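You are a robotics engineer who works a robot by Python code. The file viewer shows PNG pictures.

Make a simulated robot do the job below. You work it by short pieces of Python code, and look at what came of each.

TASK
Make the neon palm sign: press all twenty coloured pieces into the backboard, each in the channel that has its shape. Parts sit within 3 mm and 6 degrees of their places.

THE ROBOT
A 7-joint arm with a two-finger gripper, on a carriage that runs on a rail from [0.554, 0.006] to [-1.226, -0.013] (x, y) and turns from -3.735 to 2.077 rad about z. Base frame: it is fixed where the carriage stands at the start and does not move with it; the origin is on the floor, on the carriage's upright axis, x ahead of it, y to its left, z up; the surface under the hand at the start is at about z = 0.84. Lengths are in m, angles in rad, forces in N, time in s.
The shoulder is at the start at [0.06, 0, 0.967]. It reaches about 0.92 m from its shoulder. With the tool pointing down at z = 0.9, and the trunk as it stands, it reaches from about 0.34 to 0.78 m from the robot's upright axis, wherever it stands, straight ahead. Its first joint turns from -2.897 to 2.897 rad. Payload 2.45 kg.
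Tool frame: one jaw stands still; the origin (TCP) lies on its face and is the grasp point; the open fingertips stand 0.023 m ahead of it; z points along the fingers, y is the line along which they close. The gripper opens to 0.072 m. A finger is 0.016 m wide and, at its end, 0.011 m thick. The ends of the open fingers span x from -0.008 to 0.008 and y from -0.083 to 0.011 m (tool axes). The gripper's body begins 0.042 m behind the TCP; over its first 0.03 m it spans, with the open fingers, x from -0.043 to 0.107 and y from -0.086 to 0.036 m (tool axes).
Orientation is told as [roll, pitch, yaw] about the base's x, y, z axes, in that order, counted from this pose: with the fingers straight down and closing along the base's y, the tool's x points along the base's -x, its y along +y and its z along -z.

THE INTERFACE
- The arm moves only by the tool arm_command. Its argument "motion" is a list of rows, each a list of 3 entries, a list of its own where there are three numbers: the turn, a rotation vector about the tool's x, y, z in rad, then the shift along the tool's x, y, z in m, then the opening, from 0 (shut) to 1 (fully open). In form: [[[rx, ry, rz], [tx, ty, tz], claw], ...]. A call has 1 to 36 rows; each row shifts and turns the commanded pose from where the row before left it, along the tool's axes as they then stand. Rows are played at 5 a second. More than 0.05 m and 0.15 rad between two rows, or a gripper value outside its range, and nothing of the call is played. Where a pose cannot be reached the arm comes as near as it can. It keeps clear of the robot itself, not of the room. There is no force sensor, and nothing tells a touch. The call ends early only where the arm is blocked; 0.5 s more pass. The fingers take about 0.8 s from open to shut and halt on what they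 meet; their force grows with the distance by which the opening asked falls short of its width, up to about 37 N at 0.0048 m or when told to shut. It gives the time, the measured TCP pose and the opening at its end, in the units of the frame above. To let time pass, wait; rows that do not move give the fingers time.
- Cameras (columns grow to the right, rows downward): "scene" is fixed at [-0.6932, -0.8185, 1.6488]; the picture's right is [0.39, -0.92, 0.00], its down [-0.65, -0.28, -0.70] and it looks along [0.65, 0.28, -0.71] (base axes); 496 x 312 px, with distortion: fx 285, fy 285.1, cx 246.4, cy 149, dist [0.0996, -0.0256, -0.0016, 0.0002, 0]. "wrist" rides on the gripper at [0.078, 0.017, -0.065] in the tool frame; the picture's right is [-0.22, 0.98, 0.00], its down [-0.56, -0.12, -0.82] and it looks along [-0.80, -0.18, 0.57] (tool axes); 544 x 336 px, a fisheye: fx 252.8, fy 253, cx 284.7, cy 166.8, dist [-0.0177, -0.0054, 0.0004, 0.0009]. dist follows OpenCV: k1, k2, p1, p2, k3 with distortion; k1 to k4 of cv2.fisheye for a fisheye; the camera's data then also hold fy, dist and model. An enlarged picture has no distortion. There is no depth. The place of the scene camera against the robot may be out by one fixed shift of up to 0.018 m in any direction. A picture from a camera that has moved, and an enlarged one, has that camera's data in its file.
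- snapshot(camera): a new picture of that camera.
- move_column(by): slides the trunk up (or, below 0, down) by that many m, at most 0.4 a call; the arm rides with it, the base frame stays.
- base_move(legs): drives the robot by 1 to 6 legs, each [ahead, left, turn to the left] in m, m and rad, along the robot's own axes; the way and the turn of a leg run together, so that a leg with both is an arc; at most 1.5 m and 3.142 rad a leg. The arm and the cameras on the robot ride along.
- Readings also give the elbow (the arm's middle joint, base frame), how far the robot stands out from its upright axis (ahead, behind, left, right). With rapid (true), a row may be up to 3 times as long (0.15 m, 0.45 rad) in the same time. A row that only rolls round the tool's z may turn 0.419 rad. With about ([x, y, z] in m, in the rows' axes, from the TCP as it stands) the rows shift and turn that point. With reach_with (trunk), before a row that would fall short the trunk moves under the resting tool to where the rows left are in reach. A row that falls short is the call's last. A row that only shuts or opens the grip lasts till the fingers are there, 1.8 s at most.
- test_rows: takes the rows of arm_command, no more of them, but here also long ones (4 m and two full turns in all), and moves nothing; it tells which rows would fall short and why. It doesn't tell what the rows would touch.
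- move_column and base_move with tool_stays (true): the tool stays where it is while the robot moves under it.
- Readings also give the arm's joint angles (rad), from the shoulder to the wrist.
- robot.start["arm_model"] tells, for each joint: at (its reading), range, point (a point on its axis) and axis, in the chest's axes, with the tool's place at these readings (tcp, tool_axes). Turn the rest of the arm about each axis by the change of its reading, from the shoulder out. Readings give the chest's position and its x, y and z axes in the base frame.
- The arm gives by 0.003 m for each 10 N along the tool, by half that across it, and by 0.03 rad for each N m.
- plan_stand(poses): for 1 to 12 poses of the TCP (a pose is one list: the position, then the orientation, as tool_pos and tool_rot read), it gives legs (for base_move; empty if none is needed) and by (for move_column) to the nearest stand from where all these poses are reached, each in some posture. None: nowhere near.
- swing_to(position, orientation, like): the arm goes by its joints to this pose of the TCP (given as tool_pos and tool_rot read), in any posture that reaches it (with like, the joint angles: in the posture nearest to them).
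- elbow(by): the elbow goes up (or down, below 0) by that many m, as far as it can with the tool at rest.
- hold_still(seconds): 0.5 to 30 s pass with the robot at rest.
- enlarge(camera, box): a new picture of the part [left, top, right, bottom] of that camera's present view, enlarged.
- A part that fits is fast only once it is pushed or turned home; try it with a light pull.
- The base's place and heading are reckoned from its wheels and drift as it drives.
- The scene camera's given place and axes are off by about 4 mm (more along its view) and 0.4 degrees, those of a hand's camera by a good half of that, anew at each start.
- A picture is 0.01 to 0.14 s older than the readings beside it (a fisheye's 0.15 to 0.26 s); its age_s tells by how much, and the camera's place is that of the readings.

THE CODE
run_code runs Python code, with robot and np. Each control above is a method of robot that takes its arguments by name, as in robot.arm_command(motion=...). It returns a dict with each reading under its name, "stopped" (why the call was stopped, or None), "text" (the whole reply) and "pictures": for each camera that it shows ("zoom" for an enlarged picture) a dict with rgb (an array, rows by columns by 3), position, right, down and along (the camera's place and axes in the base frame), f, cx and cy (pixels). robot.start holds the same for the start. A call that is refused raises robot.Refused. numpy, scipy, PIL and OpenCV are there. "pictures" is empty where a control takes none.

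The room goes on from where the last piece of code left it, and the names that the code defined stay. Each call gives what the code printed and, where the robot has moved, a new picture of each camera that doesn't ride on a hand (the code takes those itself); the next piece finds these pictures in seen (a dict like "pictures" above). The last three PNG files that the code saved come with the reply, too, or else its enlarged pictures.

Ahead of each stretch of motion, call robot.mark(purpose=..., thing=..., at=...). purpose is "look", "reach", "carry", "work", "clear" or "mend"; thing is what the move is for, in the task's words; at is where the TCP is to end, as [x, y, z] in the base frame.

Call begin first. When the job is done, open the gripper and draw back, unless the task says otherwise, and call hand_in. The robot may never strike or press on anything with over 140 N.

Request:
begin()

```text
The code runs in /workdir/runs/start0.
t: 0.0
tool_pos: [0.0775, -0.3665, 1.1243]
tool_rot: [-0.001, 0.0, -0.001]
grip_width: 0.0721
joint angles: [1.37, 0.023, -0.155, 1.871, -0.426, 1.482, -1.957]
elbow: [0.0649, -0.0463, 1.3723]
trunk travel left (down, up): [-0.45, 0.14]
robot x, y, heading: [-0.0026, 0.0022, -0.002]
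stands out: [0.765, 1.438, 0.218, 0.452]
chest position: [-0.0005, -0.0014, 0.9673]
chest axes: [[1.0, 0.0, 0.0], [0.0, 1.0, 0.0], [0.0, 0.0, 1.0]]
at 0 s; pictures: scene
```

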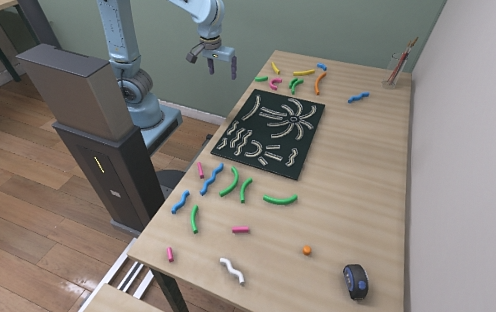

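```python
import json, pprint
from PIL import Image
pprint.pprint({k:v for k,v in robot.start.items() if k!='pictures'})
print({k:(v if k!='rgb' else v.shape) for k,v in robot.start['pictures']['scene'].items()})
w=robot.snapshot(camera='wrist')
print(w['text'])
print({k:(v if k!='rgb' else v.shape) for k,v in w['pictures']['wrist'].items()})
Image.fromarray(w['pictures']['wrist']['rgb']).resize((1088,672),Image.LANCZOS).save('w.png')
z=robot.enlarge(camera='scene',box=[200,80,340,190])
print(z['text'])
print({k:(v if k!='rgb' else v.shape) for k,v in z['pictures']['zoom'].items()})
Image.fromarray(z['pictures']['zoom']['rgb']).save('z.png')
```

```text
{'arm_model': {'at': [1.37043,
                      0.02217,
                      -0.15621,
                      1.87082,
                      -0.42551,
                      1.48248,
                      -1.95721],
               'axis': [[0.0, 0.0, -1.0],
                        [0.98, 0.199, 0.0],
                        [0.0044, -0.0217, 0.9998],
                        [0.999, 0.0442, -0.0034],
                        [0.0408, -0.9478, -0.3163],
                        [0.8022, -0.3263, -0.5],
                        [0.0002, 0.0, -1.0]],
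               'point': [[0.06, 0.0, -0.1684],
                         [0.06, 0.0, 0.0],
                         [0.0605, -0.0026, 0.1217],
                         [0.0635, -0.047, 0.4049],
                         [0.0684, -0.1574, 0.4085],
                         [0.0774, -0.3663, 0.3388],
                         [0.0774, -0.3663, 0.2688]],
               'range': [[-2.86234, 2.86234],
                         [-1.46608, 2.05949],
                         [-2.56563, 2.56563],
                         [0.03491, 2.56563],
                         [-2.86234, 2.86234],
                         [-2.86234, 2.86234],
                         [-3.00197, 3.00197]],
               'slides': [False, False, False, False, False, False, False],
               'tcp': [0.0774, -0.3663, 0.1572],
               'tool_axes': [[-1.0, 0.0, -0.0002],
                             [0.0, 1.0, 0.0],
                             [0.0002, 0.0, -1.0]]},
 'chest axes': [[1.0, 0.0, 0.0], [0.0, 1.0, 0.0], [0.0, 0.0, 1.0]],
 'chest position': [-0.0005, -0.0014, 0.9673],
 'elbow': [0.0649, -0.0463, 1.3723],
 'grip_width': 0.0721,
 'joint angles': [1.37, 0.023, -0.155, 1.871, -0.426, 1.482, -1.957],
 'robot x, y, heading': [-0.0026, 0.0022, -0.002],
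 'stands out': [0.765, 1.438, 0.218, 0.452],
 'stopped': None,
 't': 0.0,
 'text': 't: 0.0\n'
         'tool_pos: [0.0775, -0.3665, 1.1243]\n'
         'tool_rot: [-0.001, 0.0, -0.001]\n'
         'grip_width: 0.0721\n'
         'joint angles: [1.37, 0.023, -0.155, 1.871, -0.426, 1.482, -1.957]\n'
         'elbow: [0.0649, -0.0463, 1.3723]\n'
         'trunk travel left (down, up): [-0.45, 0.14]\n'
         'robot x, y, heading: [-0.0026, 0.0022, -0.002]\n'
         'stands out: [0.765, 1.438, 0.218, 0.452]\n'
         'chest position: [-0.0005, -0.0014, 0.9673]\n'
         'chest axes: [[1.0, 0.0, 0.0], [0.0, 1.0, 0.0], [0.0, 0.0, 1.0]]',
 'tool_pos': [0.0775, -0.3665, 1.1243],
 'tool_rot': [-0.001, 0.0, -0.001],
 'trunk travel left (down, up)': [-0.45, 0.14]}
{'position': array([-0.6932, -0.8185,  1.6488]), 'right': array([ 0.3947, -0.9188,  0.    ]), 'down': array([-0.652 , -0.2801, -0.7045]), 'along': array([ 0.6473,  0.2781, -0.7097]), 'f': 285.0, 'cx': 246.4, 'cy': 149.0, 'fy': 285.1, 'dist': array([ 0.0996, -0.0256, -0.0016,  0.0002,  0.    ]), 'model': 'radial', 'age_s': 0.044, 'rgb': (312, 496, 3)}
taken
{'position': array([-0.0012, -0.348 ,  1.1876]), 'right': array([2.157e-01, 9.764e-01, 7.000e-04]), 'down': array([ 0.5604, -0.1244,  0.8189]), 'along': array([ 0.7996, -0.1762, -0.574 ]), 'f': 252.8, 'cx': 284.7, 'cy': 166.8, 'fy': 253.0, 'dist': array([-0.0177, -0.0054,  0.0004,  0.0009]), 'model': 'fisheye', 'age_s': 0.193, 'rgb': (336, 544, 3)}
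2.85 times; it has an f, cx and cy of its own
{'position': array([-0.6932, -0.8185,  1.6488]), 'right': array([ 0.3947, -0.9188,  0.    ]), 'down': array([-0.652 , -0.2801, -0.7045]), 'along': array([ 0.6473,  0.2781, -0.7097]), 'f': 811.6, 'cx': 181.9, 'cy': 195.0, 'age_s': 0.044, 'rgb': (312, 496, 3)}
at 0 s; pictures: w.png, z.png
```

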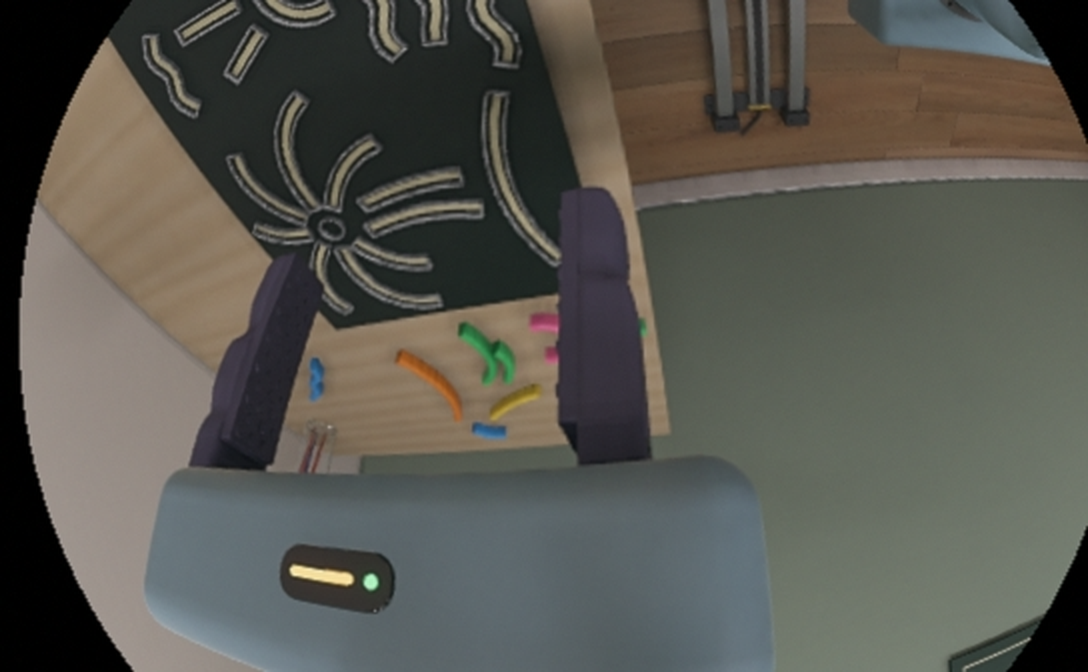

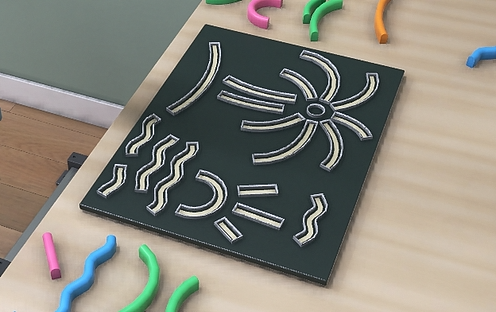

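```python
import cv2
from scipy.spatial.transform import Rotation as Rot
def proj(p,P):
    P=np.asarray(P,float); d=P-p['position']
    x=d@p['right']; y=d@p['down']; z=d@p['along']
    m=p.get('model')
    if m=='fisheye':
        r=np.hypot(x,y); th=np.arctan2(r,z); k=p['dist']
        td=th*(1+k[0]*th**2+k[1]*th**4+k[2]*th**6+k[3]*th**8)
        s=td/np.maximum(r,1e-12)
        return np.stack([p['f']*x*s+p['cx'],p['fy']*y*s+p['cy']],-1)
    a=x/z;b=y/z
    if m=='radial':
        k=p['dist']; r2=a*a+b*b; q=1+k[0]*r2+k[1]*r2**2+k[4]*r2**3
        a,b=a*q+2*k[2]*a*b+k[3]*(r2+2*a*a), b*q+k[2]*(r2+2*b*b)+2*k[3]*a*b
    u=np.stack([p['f']*a+p['cx'],p.get('fy',p['f'])*b+p['cy']],-1)
    u[z<=0]=-1e4
    return u
def ray(p,uv):
    uv=np.asarray(uv,float)
    a=(uv[...,0]-p['cx'])/p['f']; b=(uv[...,1]-p['cy'])/p.get('fy',p['f'])
    m=p.get('model')
    if m=='fisheye':
        td=np.hypot(a,b); th=td.copy(); k=p['dist']
        for i in range(12): th=td/(1+k[0]*th**2+k[1]*th**4+k[2]*th**6+k[3]*th**8)
        s=np.sin(th)/np.maximum(td,1e-12); x,y,z=a*s,b*s,np.cos(th)
    else:
        if m=='radial':
            k=p['dist']; a0,b0=a.copy(),b.copy()
            for i in range(20):
                r2=a*a+b*b; q=1+k[0]*r2+k[1]*r2**2+k[4]*r2**3
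                a=(a0-(2*k[2]*a*b+k[3]*(r2+2*a*a)))/q; b=(b0-(k[2]*(r2+2*b*b)+2*k[3]*a*b))/q
        x,y,z=a,b,np.ones_like(a)
    d=x[...,None]*p['right']+y[...,None]*p['down']+z[...,None]*p['along']
    return d/np.linalg.norm(d,axis=-1,keepdims=True)
def hit(p,uv,z):
    d=ray(p,uv); t=(z-p['position'][2])/d[...,2]
    return p['position']+d*t[...,None]
def tiles(cam,box,tw,th,ov=0.8):
    out=[]
    l,t,r,b=box
    xs=np.arange(l,r-tw*0.2,tw*ov); ys=np.arange(t,b-th*0.2,th*ov)
    W,H=(496,312) if cam=='scene' else (544,336)
    for y in ys:
        for x in xs:
            x=min(x,W-tw);y=min(y,H-th)
            out.append(robot.enlarge(camera=cam,box=[int(x),int(y),int(x+tw),int(y+th)])['pictures']['zoom'])
    return out
def ortho(ps,x0,x1,y0,y1,z,res):
    # image: columns +x, rows -y
    xs=np.arange(x0,x1,res); ys=np.arange(y1,y0,-res)
    X,Y=np.meshgrid(xs,ys); P=np.stack([X,Y,np.full_like(X,z)],-1)
    acc=np.zeros(X.shape+(3,)); ws=np.zeros(X.shape)
    for p in ps:
        u=proj(p,P).astype(np.float32); H,W=p['rgb'].shape[:2]
        w=np.clip(np.minimum(np.minimum(u[...,0],W-1-u[...,0]),np.minimum(u[...,1],H-1-u[...,1])),0,30)
        if w.max()==0: continue
        im=cv2.remap(p['rgb'],u[...,0],u[...,1],cv2.INTER_CUBIC)
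        acc+=im*w[...,None]; ws+=w
    return (acc/np.maximum(ws,1e-6)[...,None]).clip(0,255).astype(np.uint8)
def grid(im,x0,y1,res,step=0.05):
    im=im.copy(); H,W=im.shape[:2]
    for x in np.arange(np.ceil(x0/step)*step,x0+W*res,step):
        c=int(round((x-x0)/res)); cv2.line(im,(c,0),(c,8),(255,0,0),1); cv2.putText(im,'%.2f'%x,(c-15,20),0,0.38,(255,0,0),1,cv2.LINE_AA)
    for y in np.arange(np.floor(y1/step)*step,y1-H*res,-step):
        r=int(round((y1-y)/res)); cv2.line(im,(0,r),(8,r),(255,0,0),1); cv2.putText(im,'%.2f'%y,(10,r+4),0,0.38,(255,0,0),1,cv2.LINE_AA)
    return im
def save(im,n): Image.fromarray(im).save(n)
z=robot.enlarge(camera='scene',box=[200,80,282,132]);print(z['text'])
T0=tiles('scene',[140,45,400,305],82,52,0.75)
print(len(T0))
im=ortho(T0,-0.65,0.75,-0.9,-0.15,0.84,0.001)
save(grid(im,-0.65,-0.15,0.001),'o.png')
```

```text
6.04 times; it has an f, cx and cy of its own
28
at 0 s; pictures: o.png
```

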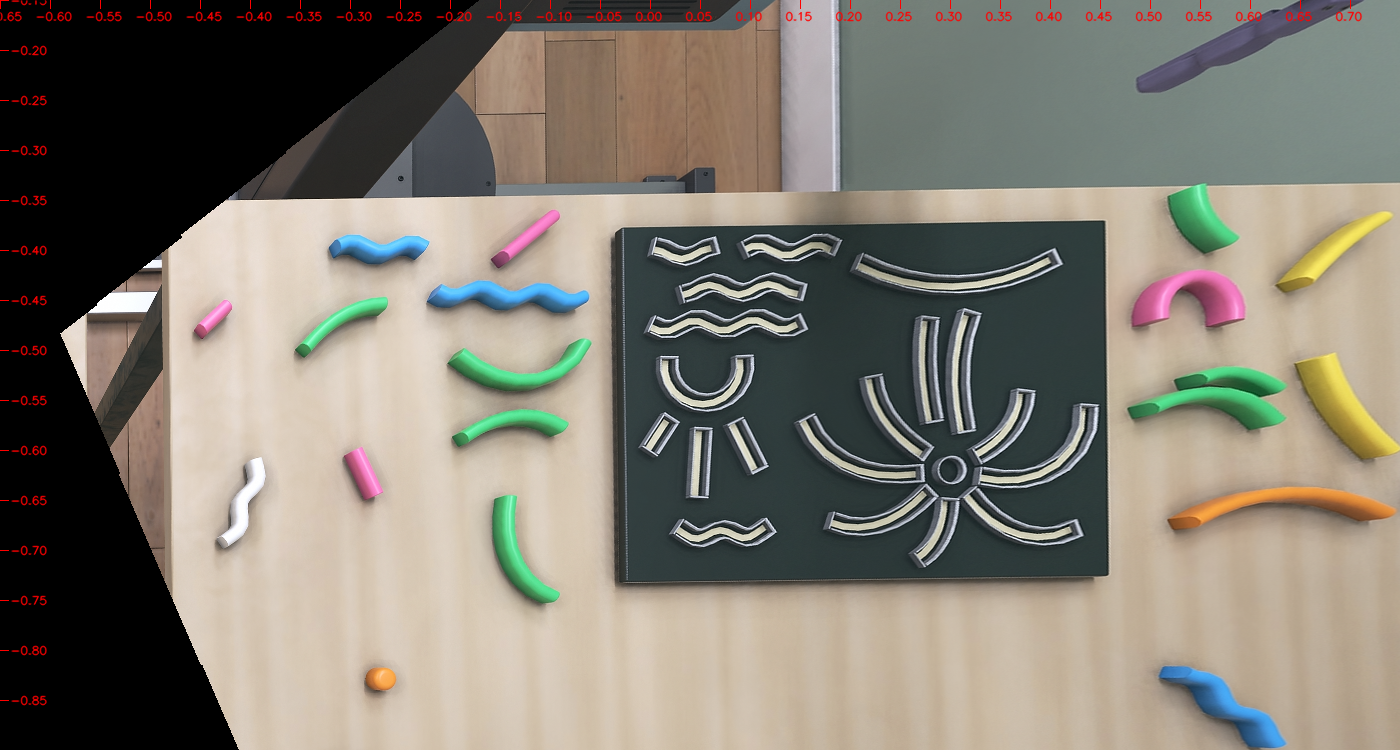

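```python
im=ortho(T0,-0.05,0.48,-0.76,-0.35,0.84,0.0004)
save(grid(im,-0.05,-0.35,0.0004),'o1.png')
im=ortho(T0,0.42,0.95,-0.95,-0.30,0.84,0.0006)
save(grid(im,0.42,-0.30,0.0006),'o2.png')
im=ortho(T0,-0.5,0.0,-0.9,-0.33,0.84,0.0005)
save(grid(im,-0.5,-0.33,0.0005),'o3.png')
```

```text
at 0 s; pictures: o1.png, o2.png, o3.png
```

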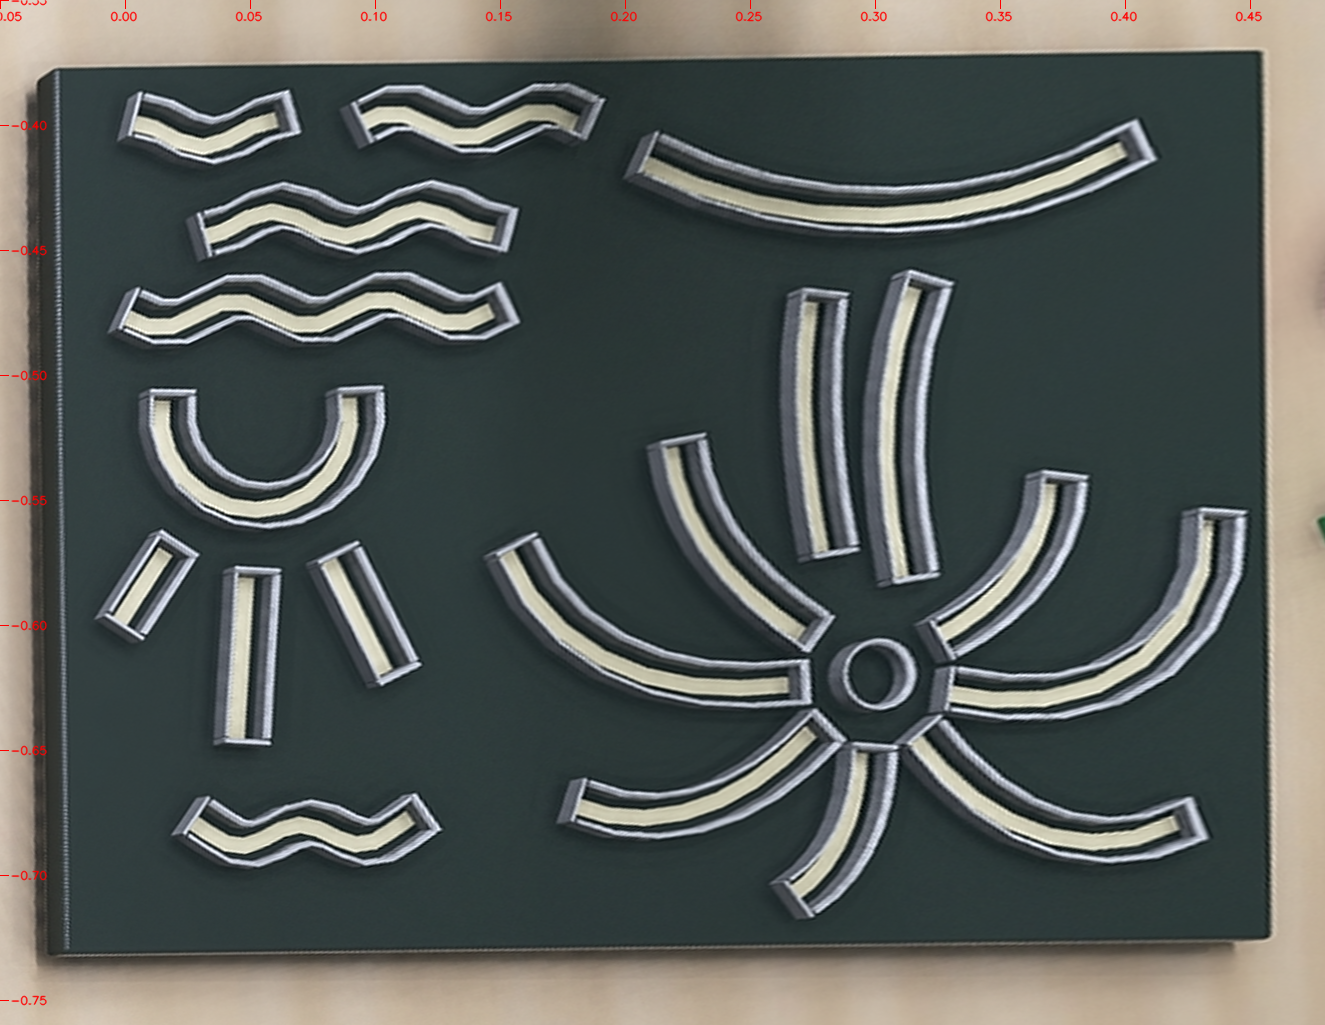

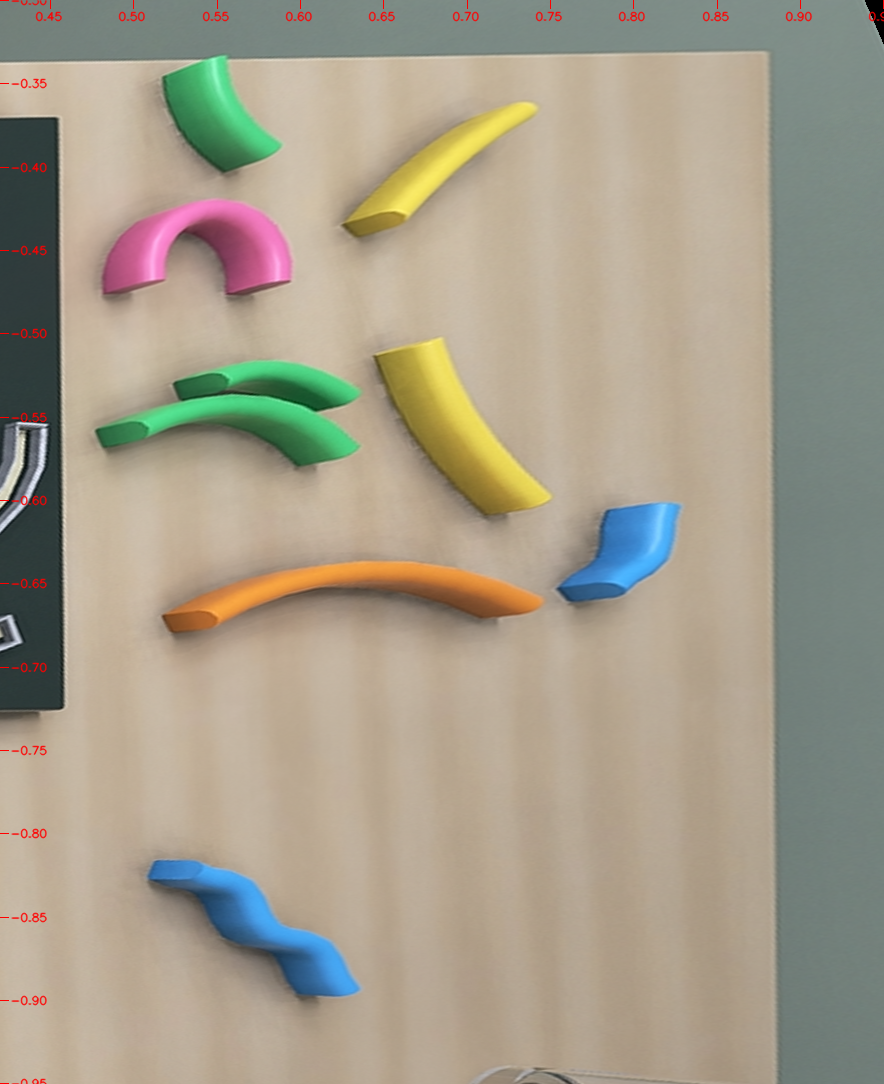

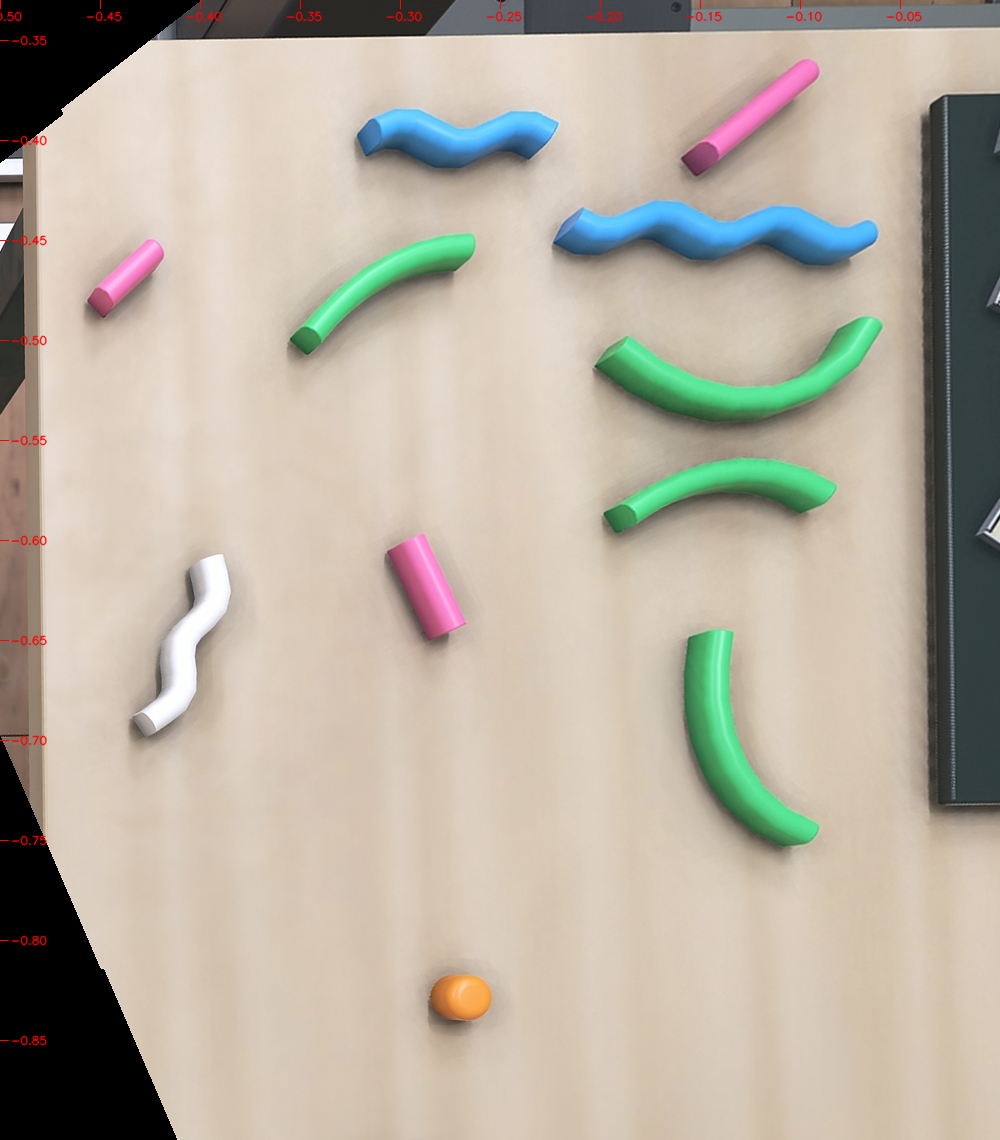

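```python
W0=tiles('wrist',[40,0,340,230],90,56,0.7)
print(len(W0),{k:v for k,v in W0[0].items() if k!='rgb'})
im=ortho(W0,-0.05,0.48,-0.76,-0.35,0.84,0.0004)
save(grid(im,-0.05,-0.35,0.0004),'o1.png')
im=ortho(W0,0.42,0.95,-0.95,-0.30,0.84,0.0006)
save(grid(im,0.42,-0.30,0.0006),'o2.png')
z=robot.enlarge(camera='wrist',box=[80,70,350,240]);
save(cv2.resize(z['pictures']['zoom']['rgb'],None,fx=2,fy=2,interpolation=cv2.INTER_CUBIC),'z.png')
for P in [[-0.27,-0.83,0.86,0,0,0],[0.56,-0.85,0.86,0,0,-0.6],[0.79,-0.63,0.86,0,0,1.0],[-0.41,-0.65,0.86,0,0,1.2]]:
    try: print(P,robot.plan_stand(poses=[P])['text'])
    except Exception as e: print(e)
```

```text
30 {'position': array([-0.0012, -0.348 ,  1.1876]), 'right': array([2.157e-01, 9.764e-01, 7.000e-04]), 'down': array([ 0.5604, -0.1244,  0.8189]), 'along': array([ 0.7996, -0.1762, -0.574 ]), 'f': 342.2, 'cx': 733.6, 'cy': 733.6, 'age_s': 0.193}
[-0.27, -0.83, 0.86, 0, 0, 0] legs: None
by: None
[0.56, -0.85, 0.86, 0, 0, -0.6] legs: None
by: None
[0.79, -0.63, 0.86, 0, 0, 1.0] legs: [[0.551, 0.006, 0.0], [0.0, 0.0, -0.262]]
by: 0.0
[-0.41, -0.65, 0.86, 0, 0, 1.2] legs: [[-0.3856, -0.0042, 0.0], [0.0, 0.0, -0.524]]
by: 0.0
at 0 s; pictures: scene, o1.png, o2.png, z.png
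```

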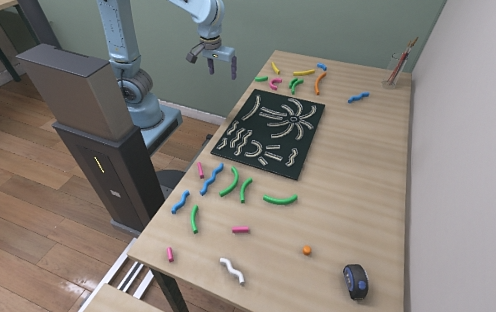

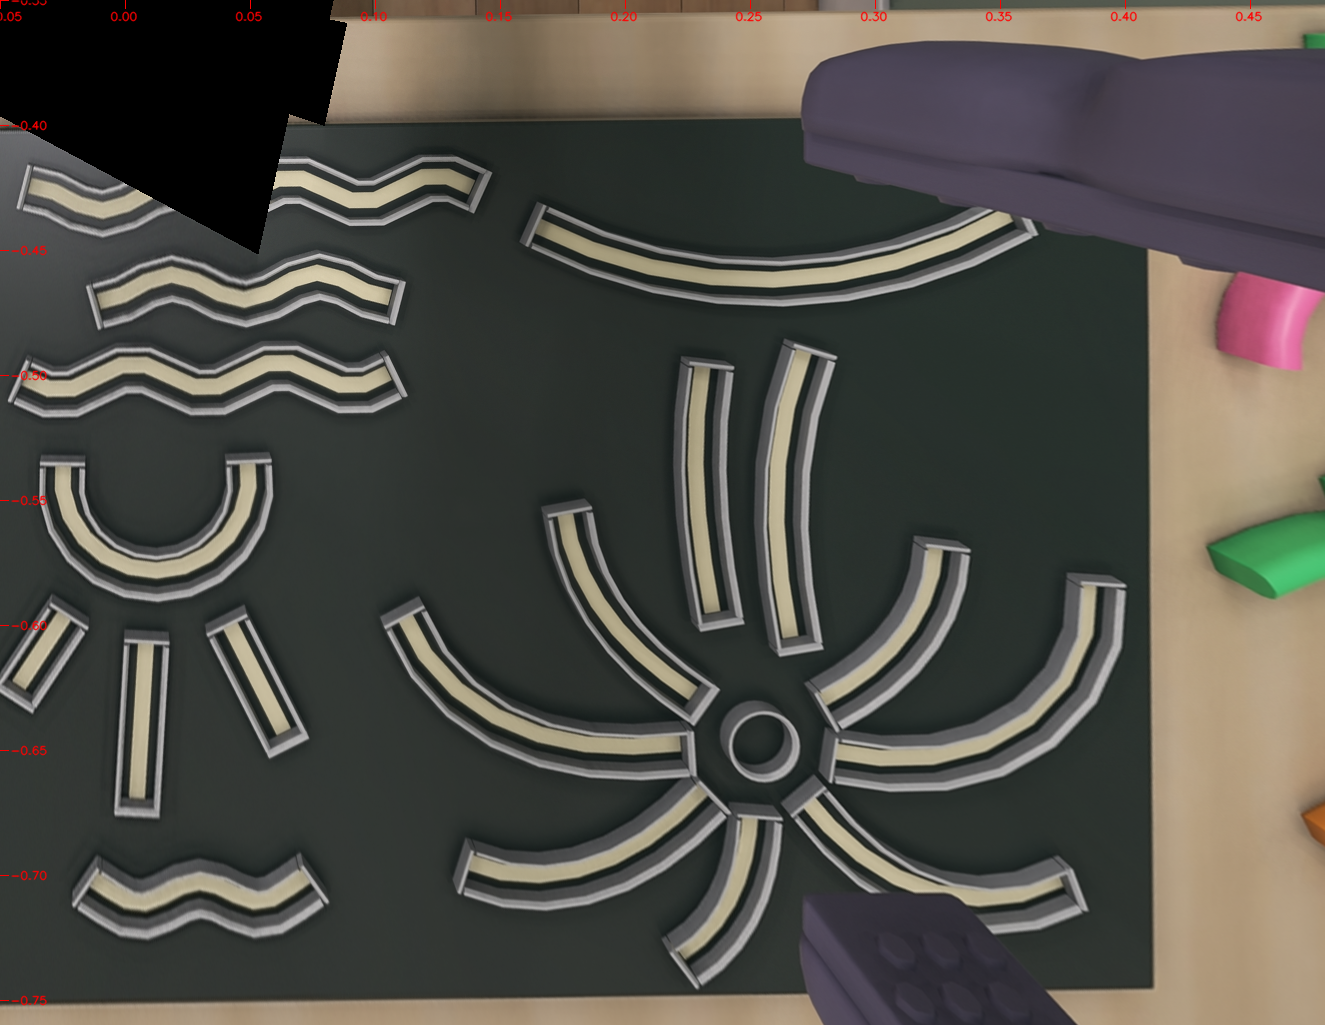

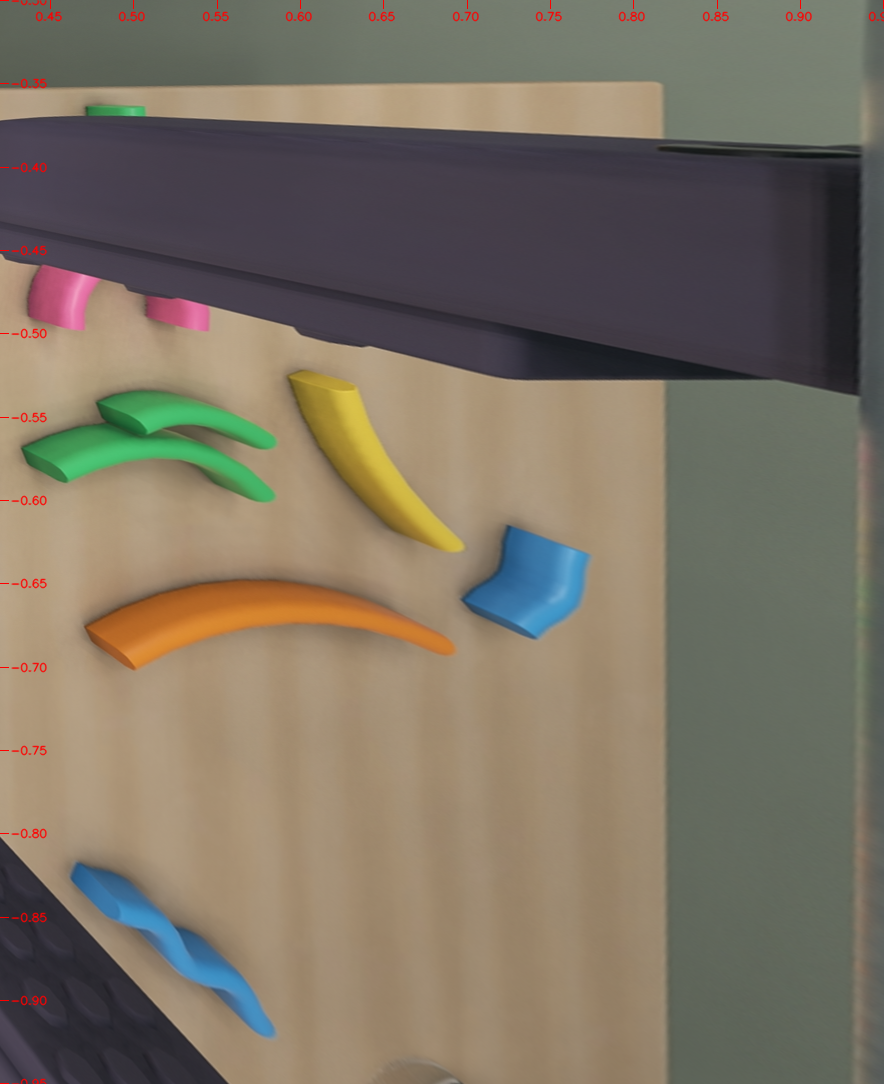

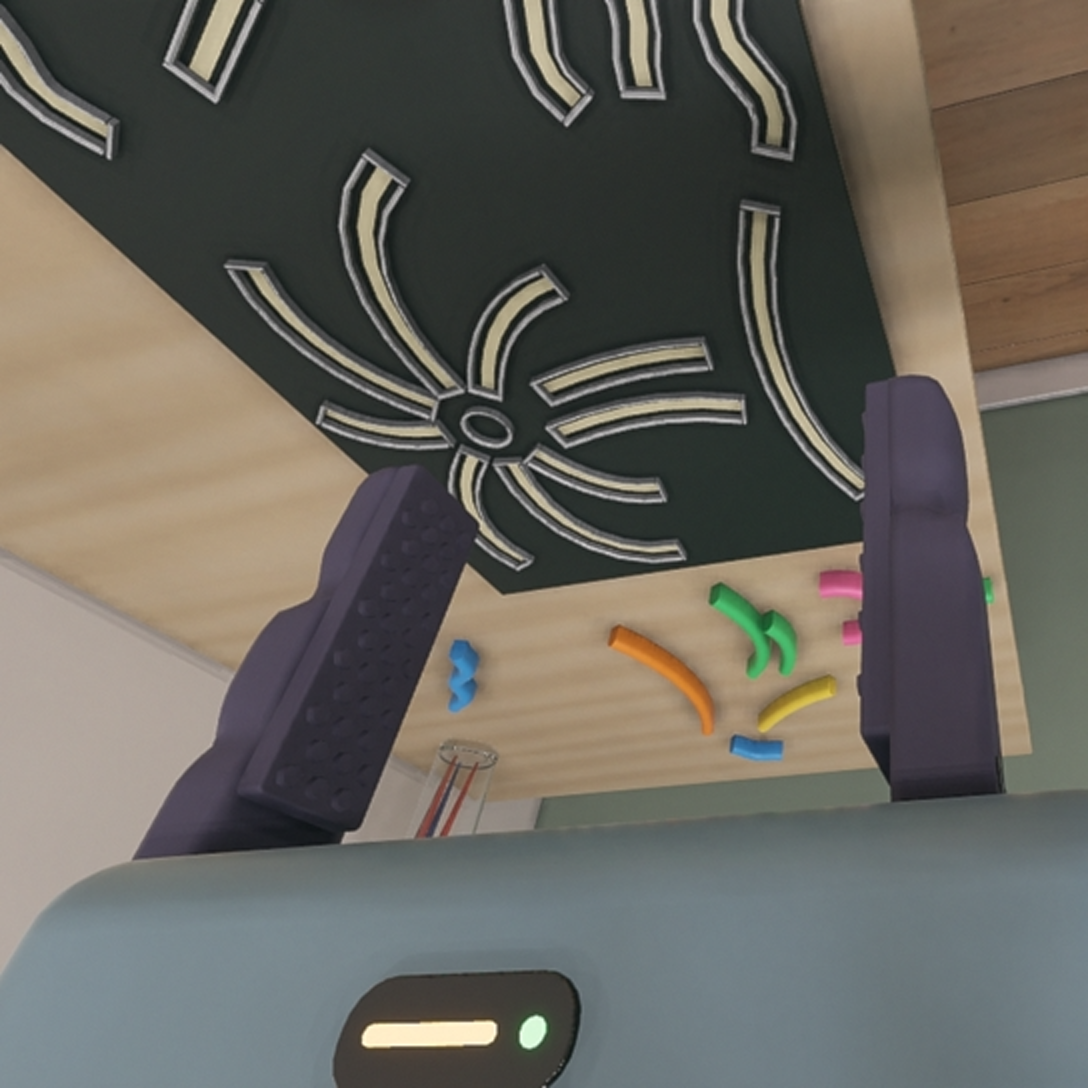

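```python
import time,os,pickle,sys
print(os.cpu_count(), cv2.__version__)
for m in ['numba','torch','skimage','matplotlib','jax']:
    try: __import__(m); print(m,'yes')
    except Exception as e: print(m,'no')
R0=np.diag([-1.,1,-1])
def rpy2R(r): return Rot.from_euler('xyz',r).as_matrix()@R0
def R2rpy(R): return Rot.from_matrix(R@R0.T).as_euler('xyz')
def mkT(R,p):
    T=np.eye(4);T[:3,:3]=R;T[:3,3]=p;return T
def d2T(d): return mkT(Rot.from_rotvec(d[:3]).as_matrix(),d[3:6])
def T2d(T): return np.r_[Rot.from_matrix(T[:3,:3]).as_rotvec(),T[:3,3]]
inv=np.linalg.inv
def app(T,P): return P@T[:3,:3].T+T[:3,3]
def camT(p):
    R=np.stack([p['right'],p['down'],p['along']],1);U,_,V=np.linalg.svd(R);return mkT(U@V,p['position'])
def toolT(r): return mkT(rpy2R(r['tool_rot']),r['tool_pos'])
class View:
    # one large equidistant picture made of enlarged tiles
    def __init__(s,tl,kind,F,rd=None):
        s.kind=kind;s.F=F;s.Tn=camT(tl[0]);s.rd=rd;s.T=s.Tn.copy()
        bb=[]
        for p in tl:
            H,W=p['rgb'].shape[:2];t=np.linspace(0,1,9)
            u=np.r_[t*W,t*W,0*t,0*t+W];v=np.r_[0*t,0*t+H,t*H,t*H]
            q=s._eq(np.stack([(u-p['cx'])/p['f'],(v-p['cy'])/p['f'],np.ones_like(u)],-1))
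            bb.append([*np.floor(q.min(0)),*np.ceil(q.max(0))])
        bb=np.array(bb).astype(int);s.o=bb[:,:2].min(0);sz=bb[:,2:].max(0)-s.o
        acc=np.zeros((sz[1],sz[0],3),np.float32);ws=np.zeros((sz[1],sz[0]),np.float32)
        for p,b in zip(tl,bb):
            U,V=np.meshgrid(np.arange(b[0],b[2],dtype=np.float32)/F,np.arange(b[1],b[3],dtype=np.float32)/F)
            th=np.maximum(np.hypot(U,V),1e-6);k=np.tan(np.minimum(th,1.5))/th
            u=(U*k*p['f']+p['cx']).astype(np.float32);v=(V*k*p['f']+p['cy']).astype(np.float32);H,W=p['rgb'].shape[:2]
            w=np.clip(np.minimum(np.minimum(u-1,W-2-u),np.minimum(v-1,H-2-v)),0,25)*(p['f']*(1+(k*th)**2)**0.75/F)**4
            im=cv2.remap(p['rgb'],u,v,cv2.INTER_CUBIC)
            sl=(slice(b[1]-s.o[1],b[3]-s.o[1]),slice(b[0]-s.o[0],b[2]-s.o[0]))
            acc[sl]+=im*w[...,None];ws[sl]+=w
        s.img=(acc/np.maximum(ws,1e-9)[...,None]+0.5).clip(0,255).astype(np.uint8)
    def _eq(s,Pc):
        r=np.maximum(np.hypot(Pc[...,0],Pc[...,1]),1e-12);k=s.F*np.arctan2(r,Pc[...,2])/r
        return Pc[...,:2]*k[...,None]
    def proj(s,P,T=None):
        T=s.T if T is None else T
        return s._eq((P-T[:3,3])@T[:3,:3])-s.o
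    def ray(s,uv,T=None):
        T=s.T if T is None else T
        q=(np.asarray(uv,float)+s.o)/s.F;th=np.maximum(np.hypot(q[...,0],q[...,1]),1e-12)
        return np.concatenate([q*(np.sin(th)/th)[...,None],np.cos(th)[...,None]],-1)@T[:3,:3].T
    def hit(s,uv,z,T=None):
        T=s.T if T is None else T
        d=s.ray(uv,T);return T[:3,3]+d*((z-T[2,3])/d[...,2])[...,None]
    def samp(s,uv):
        sh=uv.shape[:-1];u=uv.reshape(-1,2).astype(np.float32);n=len(u);m=(-n)%1000
        u=np.concatenate([u,np.zeros((m,2),np.float32)]).reshape(-1,1000,2)
        return cv2.remap(s.img,u[...,0],u[...,1],cv2.INTER_LINEAR).reshape(-1,3)[:n].reshape(sh+(3,)).astype(np.float32)
    def ortho(s,x0,x1,y0,y1,z,res,T=None):
        X,Y=np.meshgrid(np.arange(x0,x1,res),np.arange(y1,y0,-res))
        u=s.proj(np.stack([X,Y,np.full_like(X,z)],-1),T).astype(np.float32)
        return cv2.remap(s.img,u[...,0],u[...,1],cv2.INTER_CUBIC)
t=time.time()
Wt=tiles('wrist',[10,0,480,250],90,90,0.8);print(len(Wt),time.time()-t,Wt[0]['rgb'].shape)
VW0=View(Wt+W0,'wrist',1400,robot.start);VS0=View(T0,'scene',1800)
print(time.time()-t,VW0.img.shape,VS0.img.shape)
print(inv(toolT(robot.start))@VW0.Tn)
save(grid(VW0.ortho(-0.05,0.12,-0.73,-0.58,0.84,0.00015),-0.05,-0.58,0.00015,0.01),'o1.png')
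save(cv2.resize(VW0.img,None,fx=0.5,fy=0.5,interpolation=cv2.INTER_AREA),'o2.png')
save(VS0.img[:600,:900],'o3.png')
```

```text
2 4.12.0
numba no
torch no
skimage no
matplotlib no
jax no
28 30.117464780807495 (544, 544, 3)
44.176536560058594 (3178, 3178, 3) (1542, 1550, 3)
[[-0.2147274  -0.56050503 -0.79982889  0.07871846]
 [ 0.97667256 -0.1246476  -0.17485334  0.01835798]
 [-0.00169057 -0.81871673  0.57419514 -0.06331839]
 [ 0.          0.          0.          1.        ]]
at 0 s; pictures: o1.png, o2.png, o3.png
```

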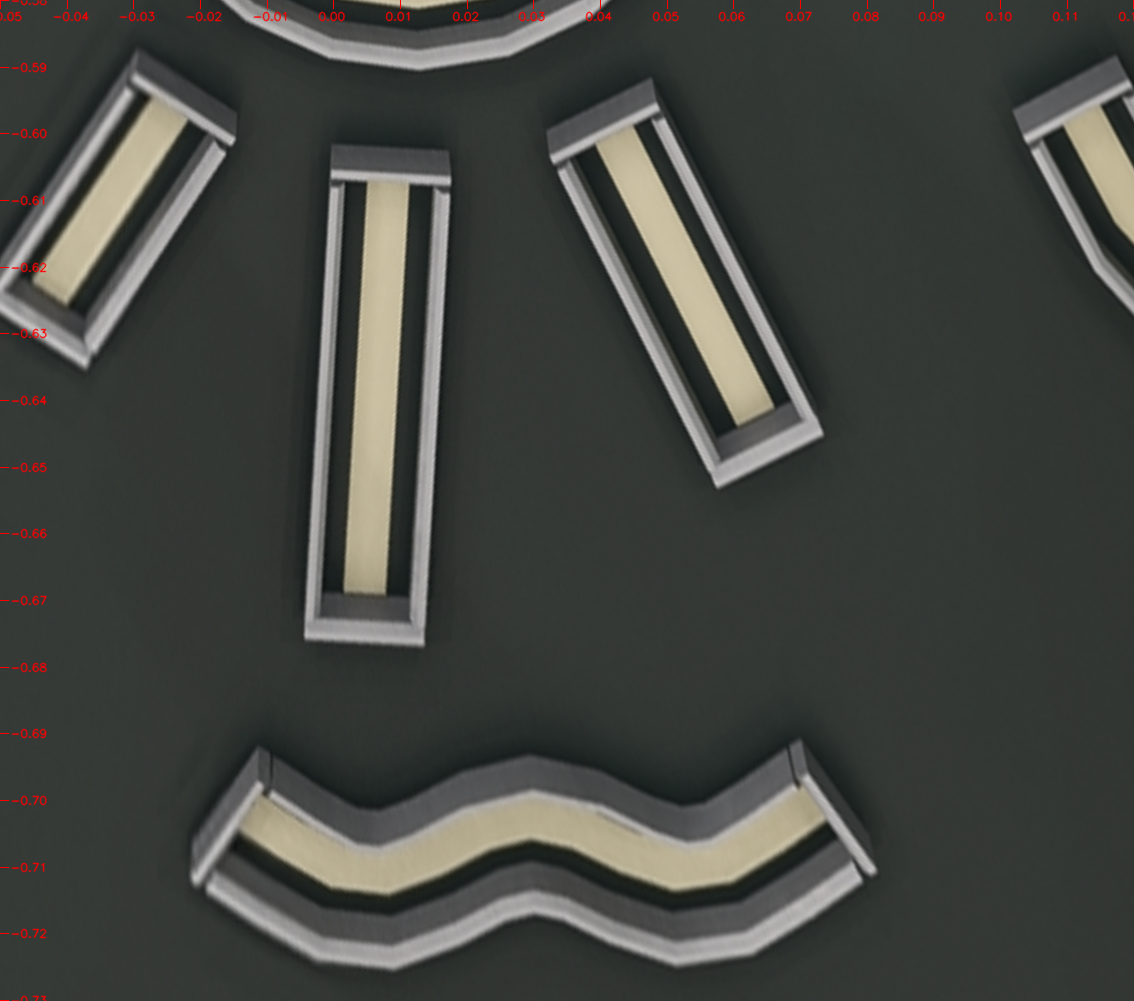

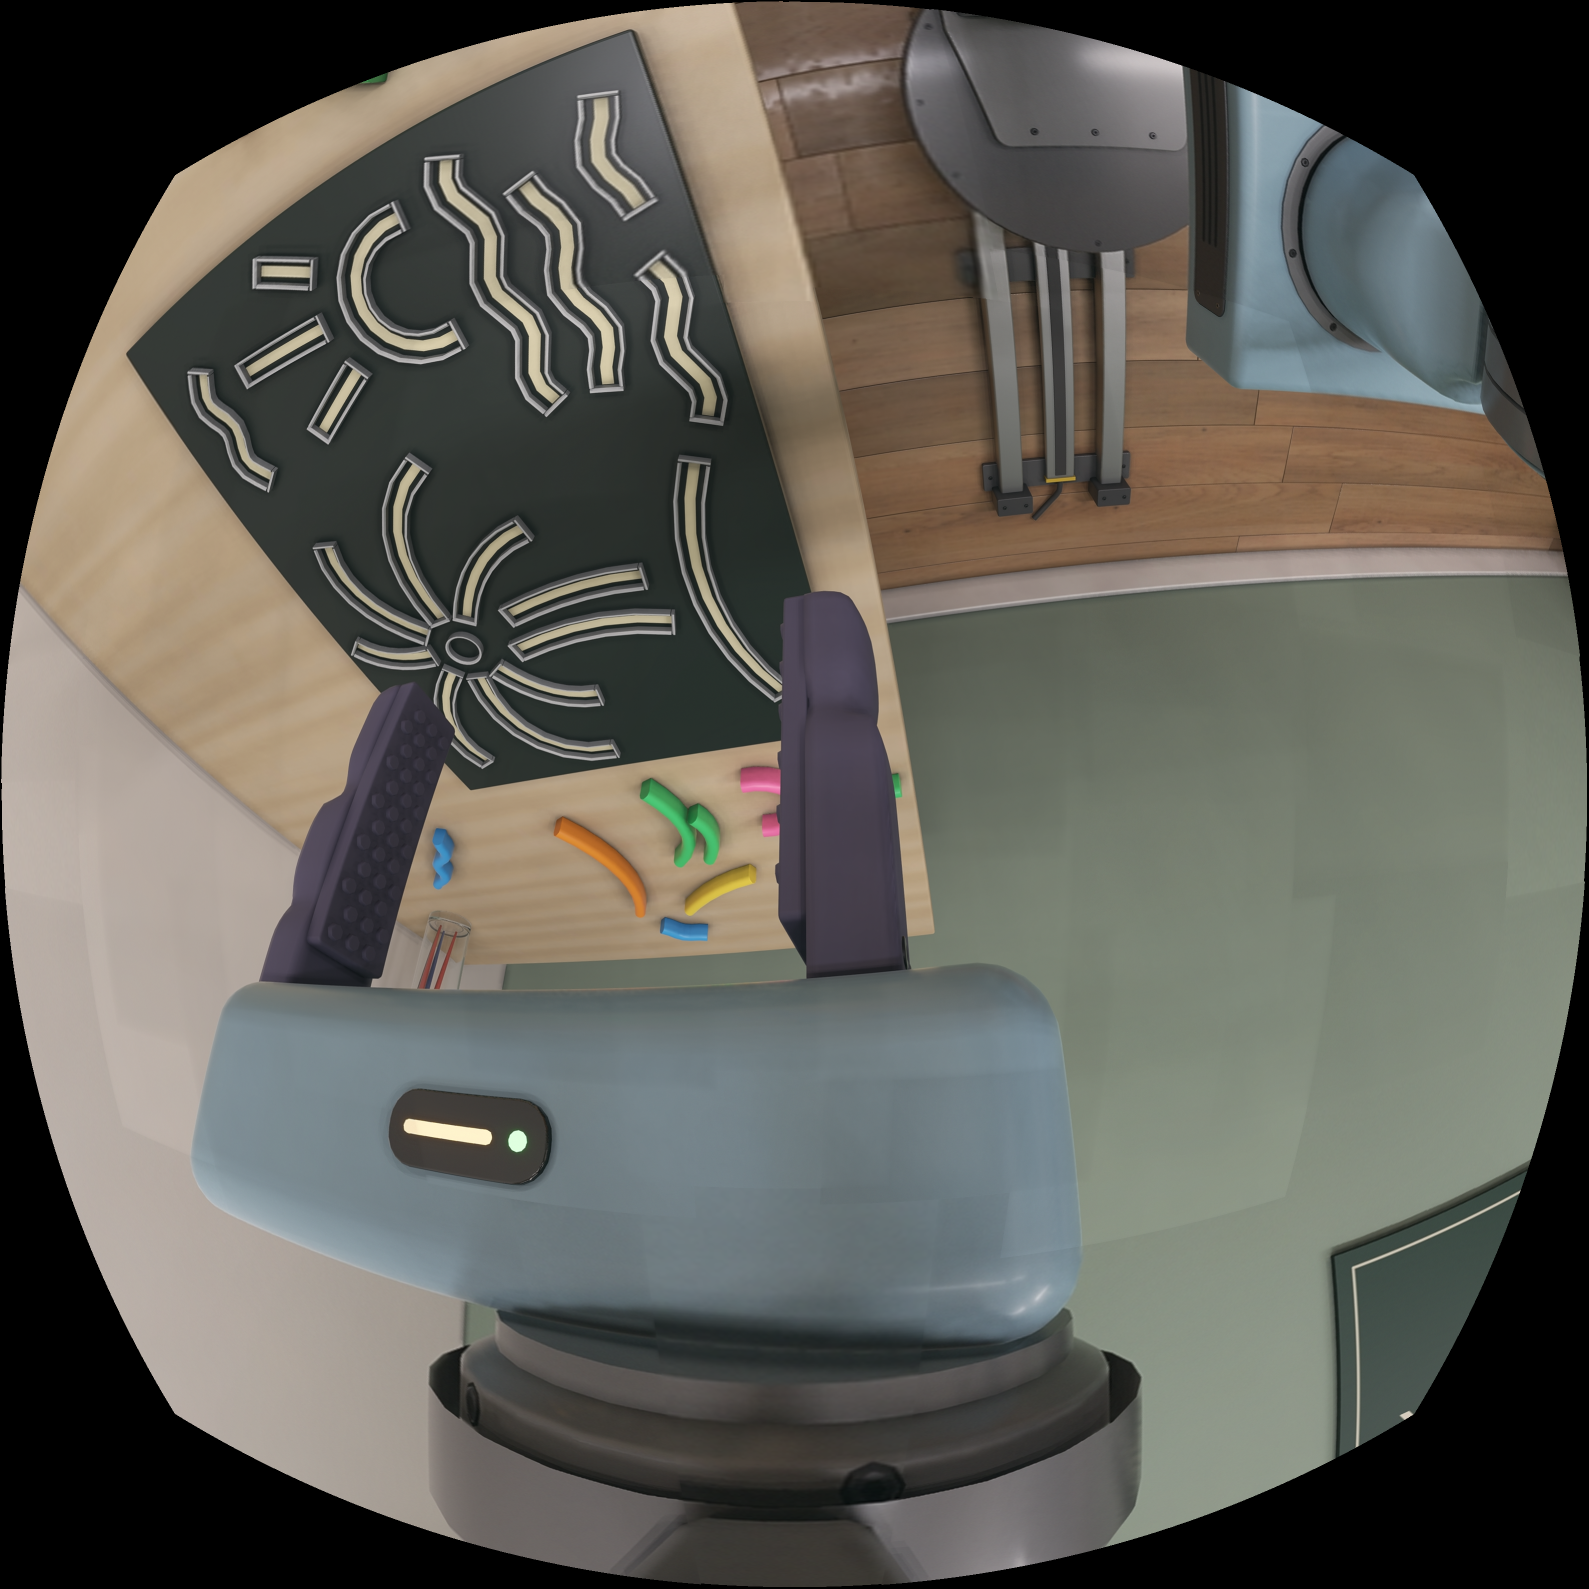

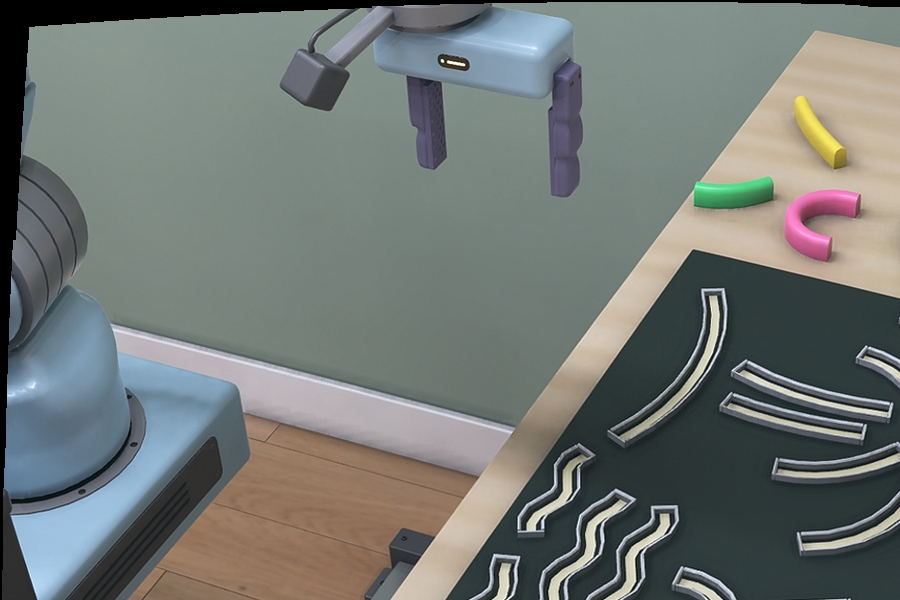

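```python
from scipy import ndimage as ndi, optimize as opt, sparse as sp
from scipy.sparse.csgraph import dijkstra
from scipy.spatial import cKDTree
res=0.0004
def cream(im):
    f=im.astype(np.float32);return (f[...,0]>130)&(f[...,0]-f[...,2]>12)&(np.abs(f[...,0]-f[...,1])<22)
oS=VS0.ortho(-0.02,0.45,-0.725,-0.38,0.84,res);oW=VW0.ortho(-0.065,0.405,-0.75,-0.405,0.84,res)
mS=ndi.binary_opening(cream(oS),iterations=1);mW=ndi.binary_opening(cream(oW),iterations=1)
h=min(mS.shape[0],mW.shape[0]);w=min(mS.shape[1],mW.shape[1])
Hm=np.eye(3,dtype=np.float32)
for sg in [12,5,2]:
    a=cv2.GaussianBlur(mS[:h,:w].astype(np.float32),(0,0),sg);b=cv2.GaussianBlur(mW[:h,:w].astype(np.float32),(0,0),sg)
    cc,Hm=cv2.findTransformECC(a,b,Hm,cv2.MOTION_HOMOGRAPHY,(3,200,1e-7),None,1)
print(cc,Hm)
def arclen(C): return np.r_[0,np.cumsum(np.linalg.norm(np.diff(C,axis=0),axis=1))]
def resamp(C,n):
    s=arclen(C);t=np.linspace(0,s[-1],n);return np.stack([np.interp(t,s,C[:,i]) for i in range(C.shape[1])],1)
def centerline(pts):
    tr=cKDTree(pts);G=tr.sparse_distance_matrix(tr,2.5).tocsr()
    d=dijkstra(G,indices=0);a=np.argmax(np.where(np.isfinite(d),d,0));da=dijkstra(G,indices=a);b=np.argmax(np.where(np.isfinite(da),da,0));db=dijkstra(G,indices=b)
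    s=(da-db)/2;e=np.arange(s.min()+6,s.max()-6,4);C=np.array([pts[np.abs(s-x)<4].mean(0) for x in e])
    t0=C[0]-C[3];t1=C[-1]-C[-4]
    return np.r_[[C[0]+t0/np.linalg.norm(t0)*5],C,[C[-1]+t1/np.linalg.norm(t1)*5]]
lab,n=ndi.label(mS);L=[]
for i in range(1,n+1):
    r,c=np.nonzero(lab==i)
    if len(r)<600: continue
    C=centerline(np.stack([c,r],1).astype(float))
    C=cv2.perspectiveTransform(C[None],Hm.astype(float))[0]
    L.append(np.stack([-0.065+C[:,0]*res,-0.405-C[:,1]*res],1))
im=oW.copy()
for i,C in enumerate(L):
    q=np.stack([(C[:,0]+0.065)/res,(-0.405-C[:,1])/res],1)
    cv2.polylines(im,[(q*16).astype(np.int32)],False,(255,0,0),1,cv2.LINE_AA,4);cv2.putText(im,str(i),tuple(q[0].astype(int)),0,0.6,(0,255,255),2)
    print(i,round(arclen(C)[-1],4),C[len(C)//2].round(3))
save(im,'o1.png')
```

```text
0.9629988073534362 [[9.8983842e-01 4.2942152e-03 1.2577065e+01]
 [1.7246273e-03 9.9619311e-01 1.1267899e+00]
 [2.7302822e-06 6.3446173e-06 1.0000000e+00]]
0 0.0872 [ 0.096 -0.43 ]
1 0.0588 [-0.008 -0.434]
2 0.1947 [ 0.26  -0.462]
3 0.1192 [ 0.05  -0.469]
4 0.1136 [ 0.261 -0.547]
5 0.151 [ 0.032 -0.505]
6 0.0968 [ 0.229 -0.546]
7 0.1289 [ 0.013 -0.578]
8 0.0917 [ 0.193 -0.595]
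9 0.0745 [ 0.311 -0.603]
10 0.1383 [ 0.352 -0.642]
11 0.0311 [-0.032 -0.608]
12 0.1296 [ 0.157 -0.64 ]
13 0.0487 [ 0.052 -0.62 ]
14 0.0623 [ 0.007 -0.636]
15 0.1013 [ 0.19  -0.694]
16 0.1155 [ 0.317 -0.704]
17 0.061 [ 0.244 -0.705]
18 0.0927 [ 0.03  -0.703]
at 0 s; pictures: o1.png
```

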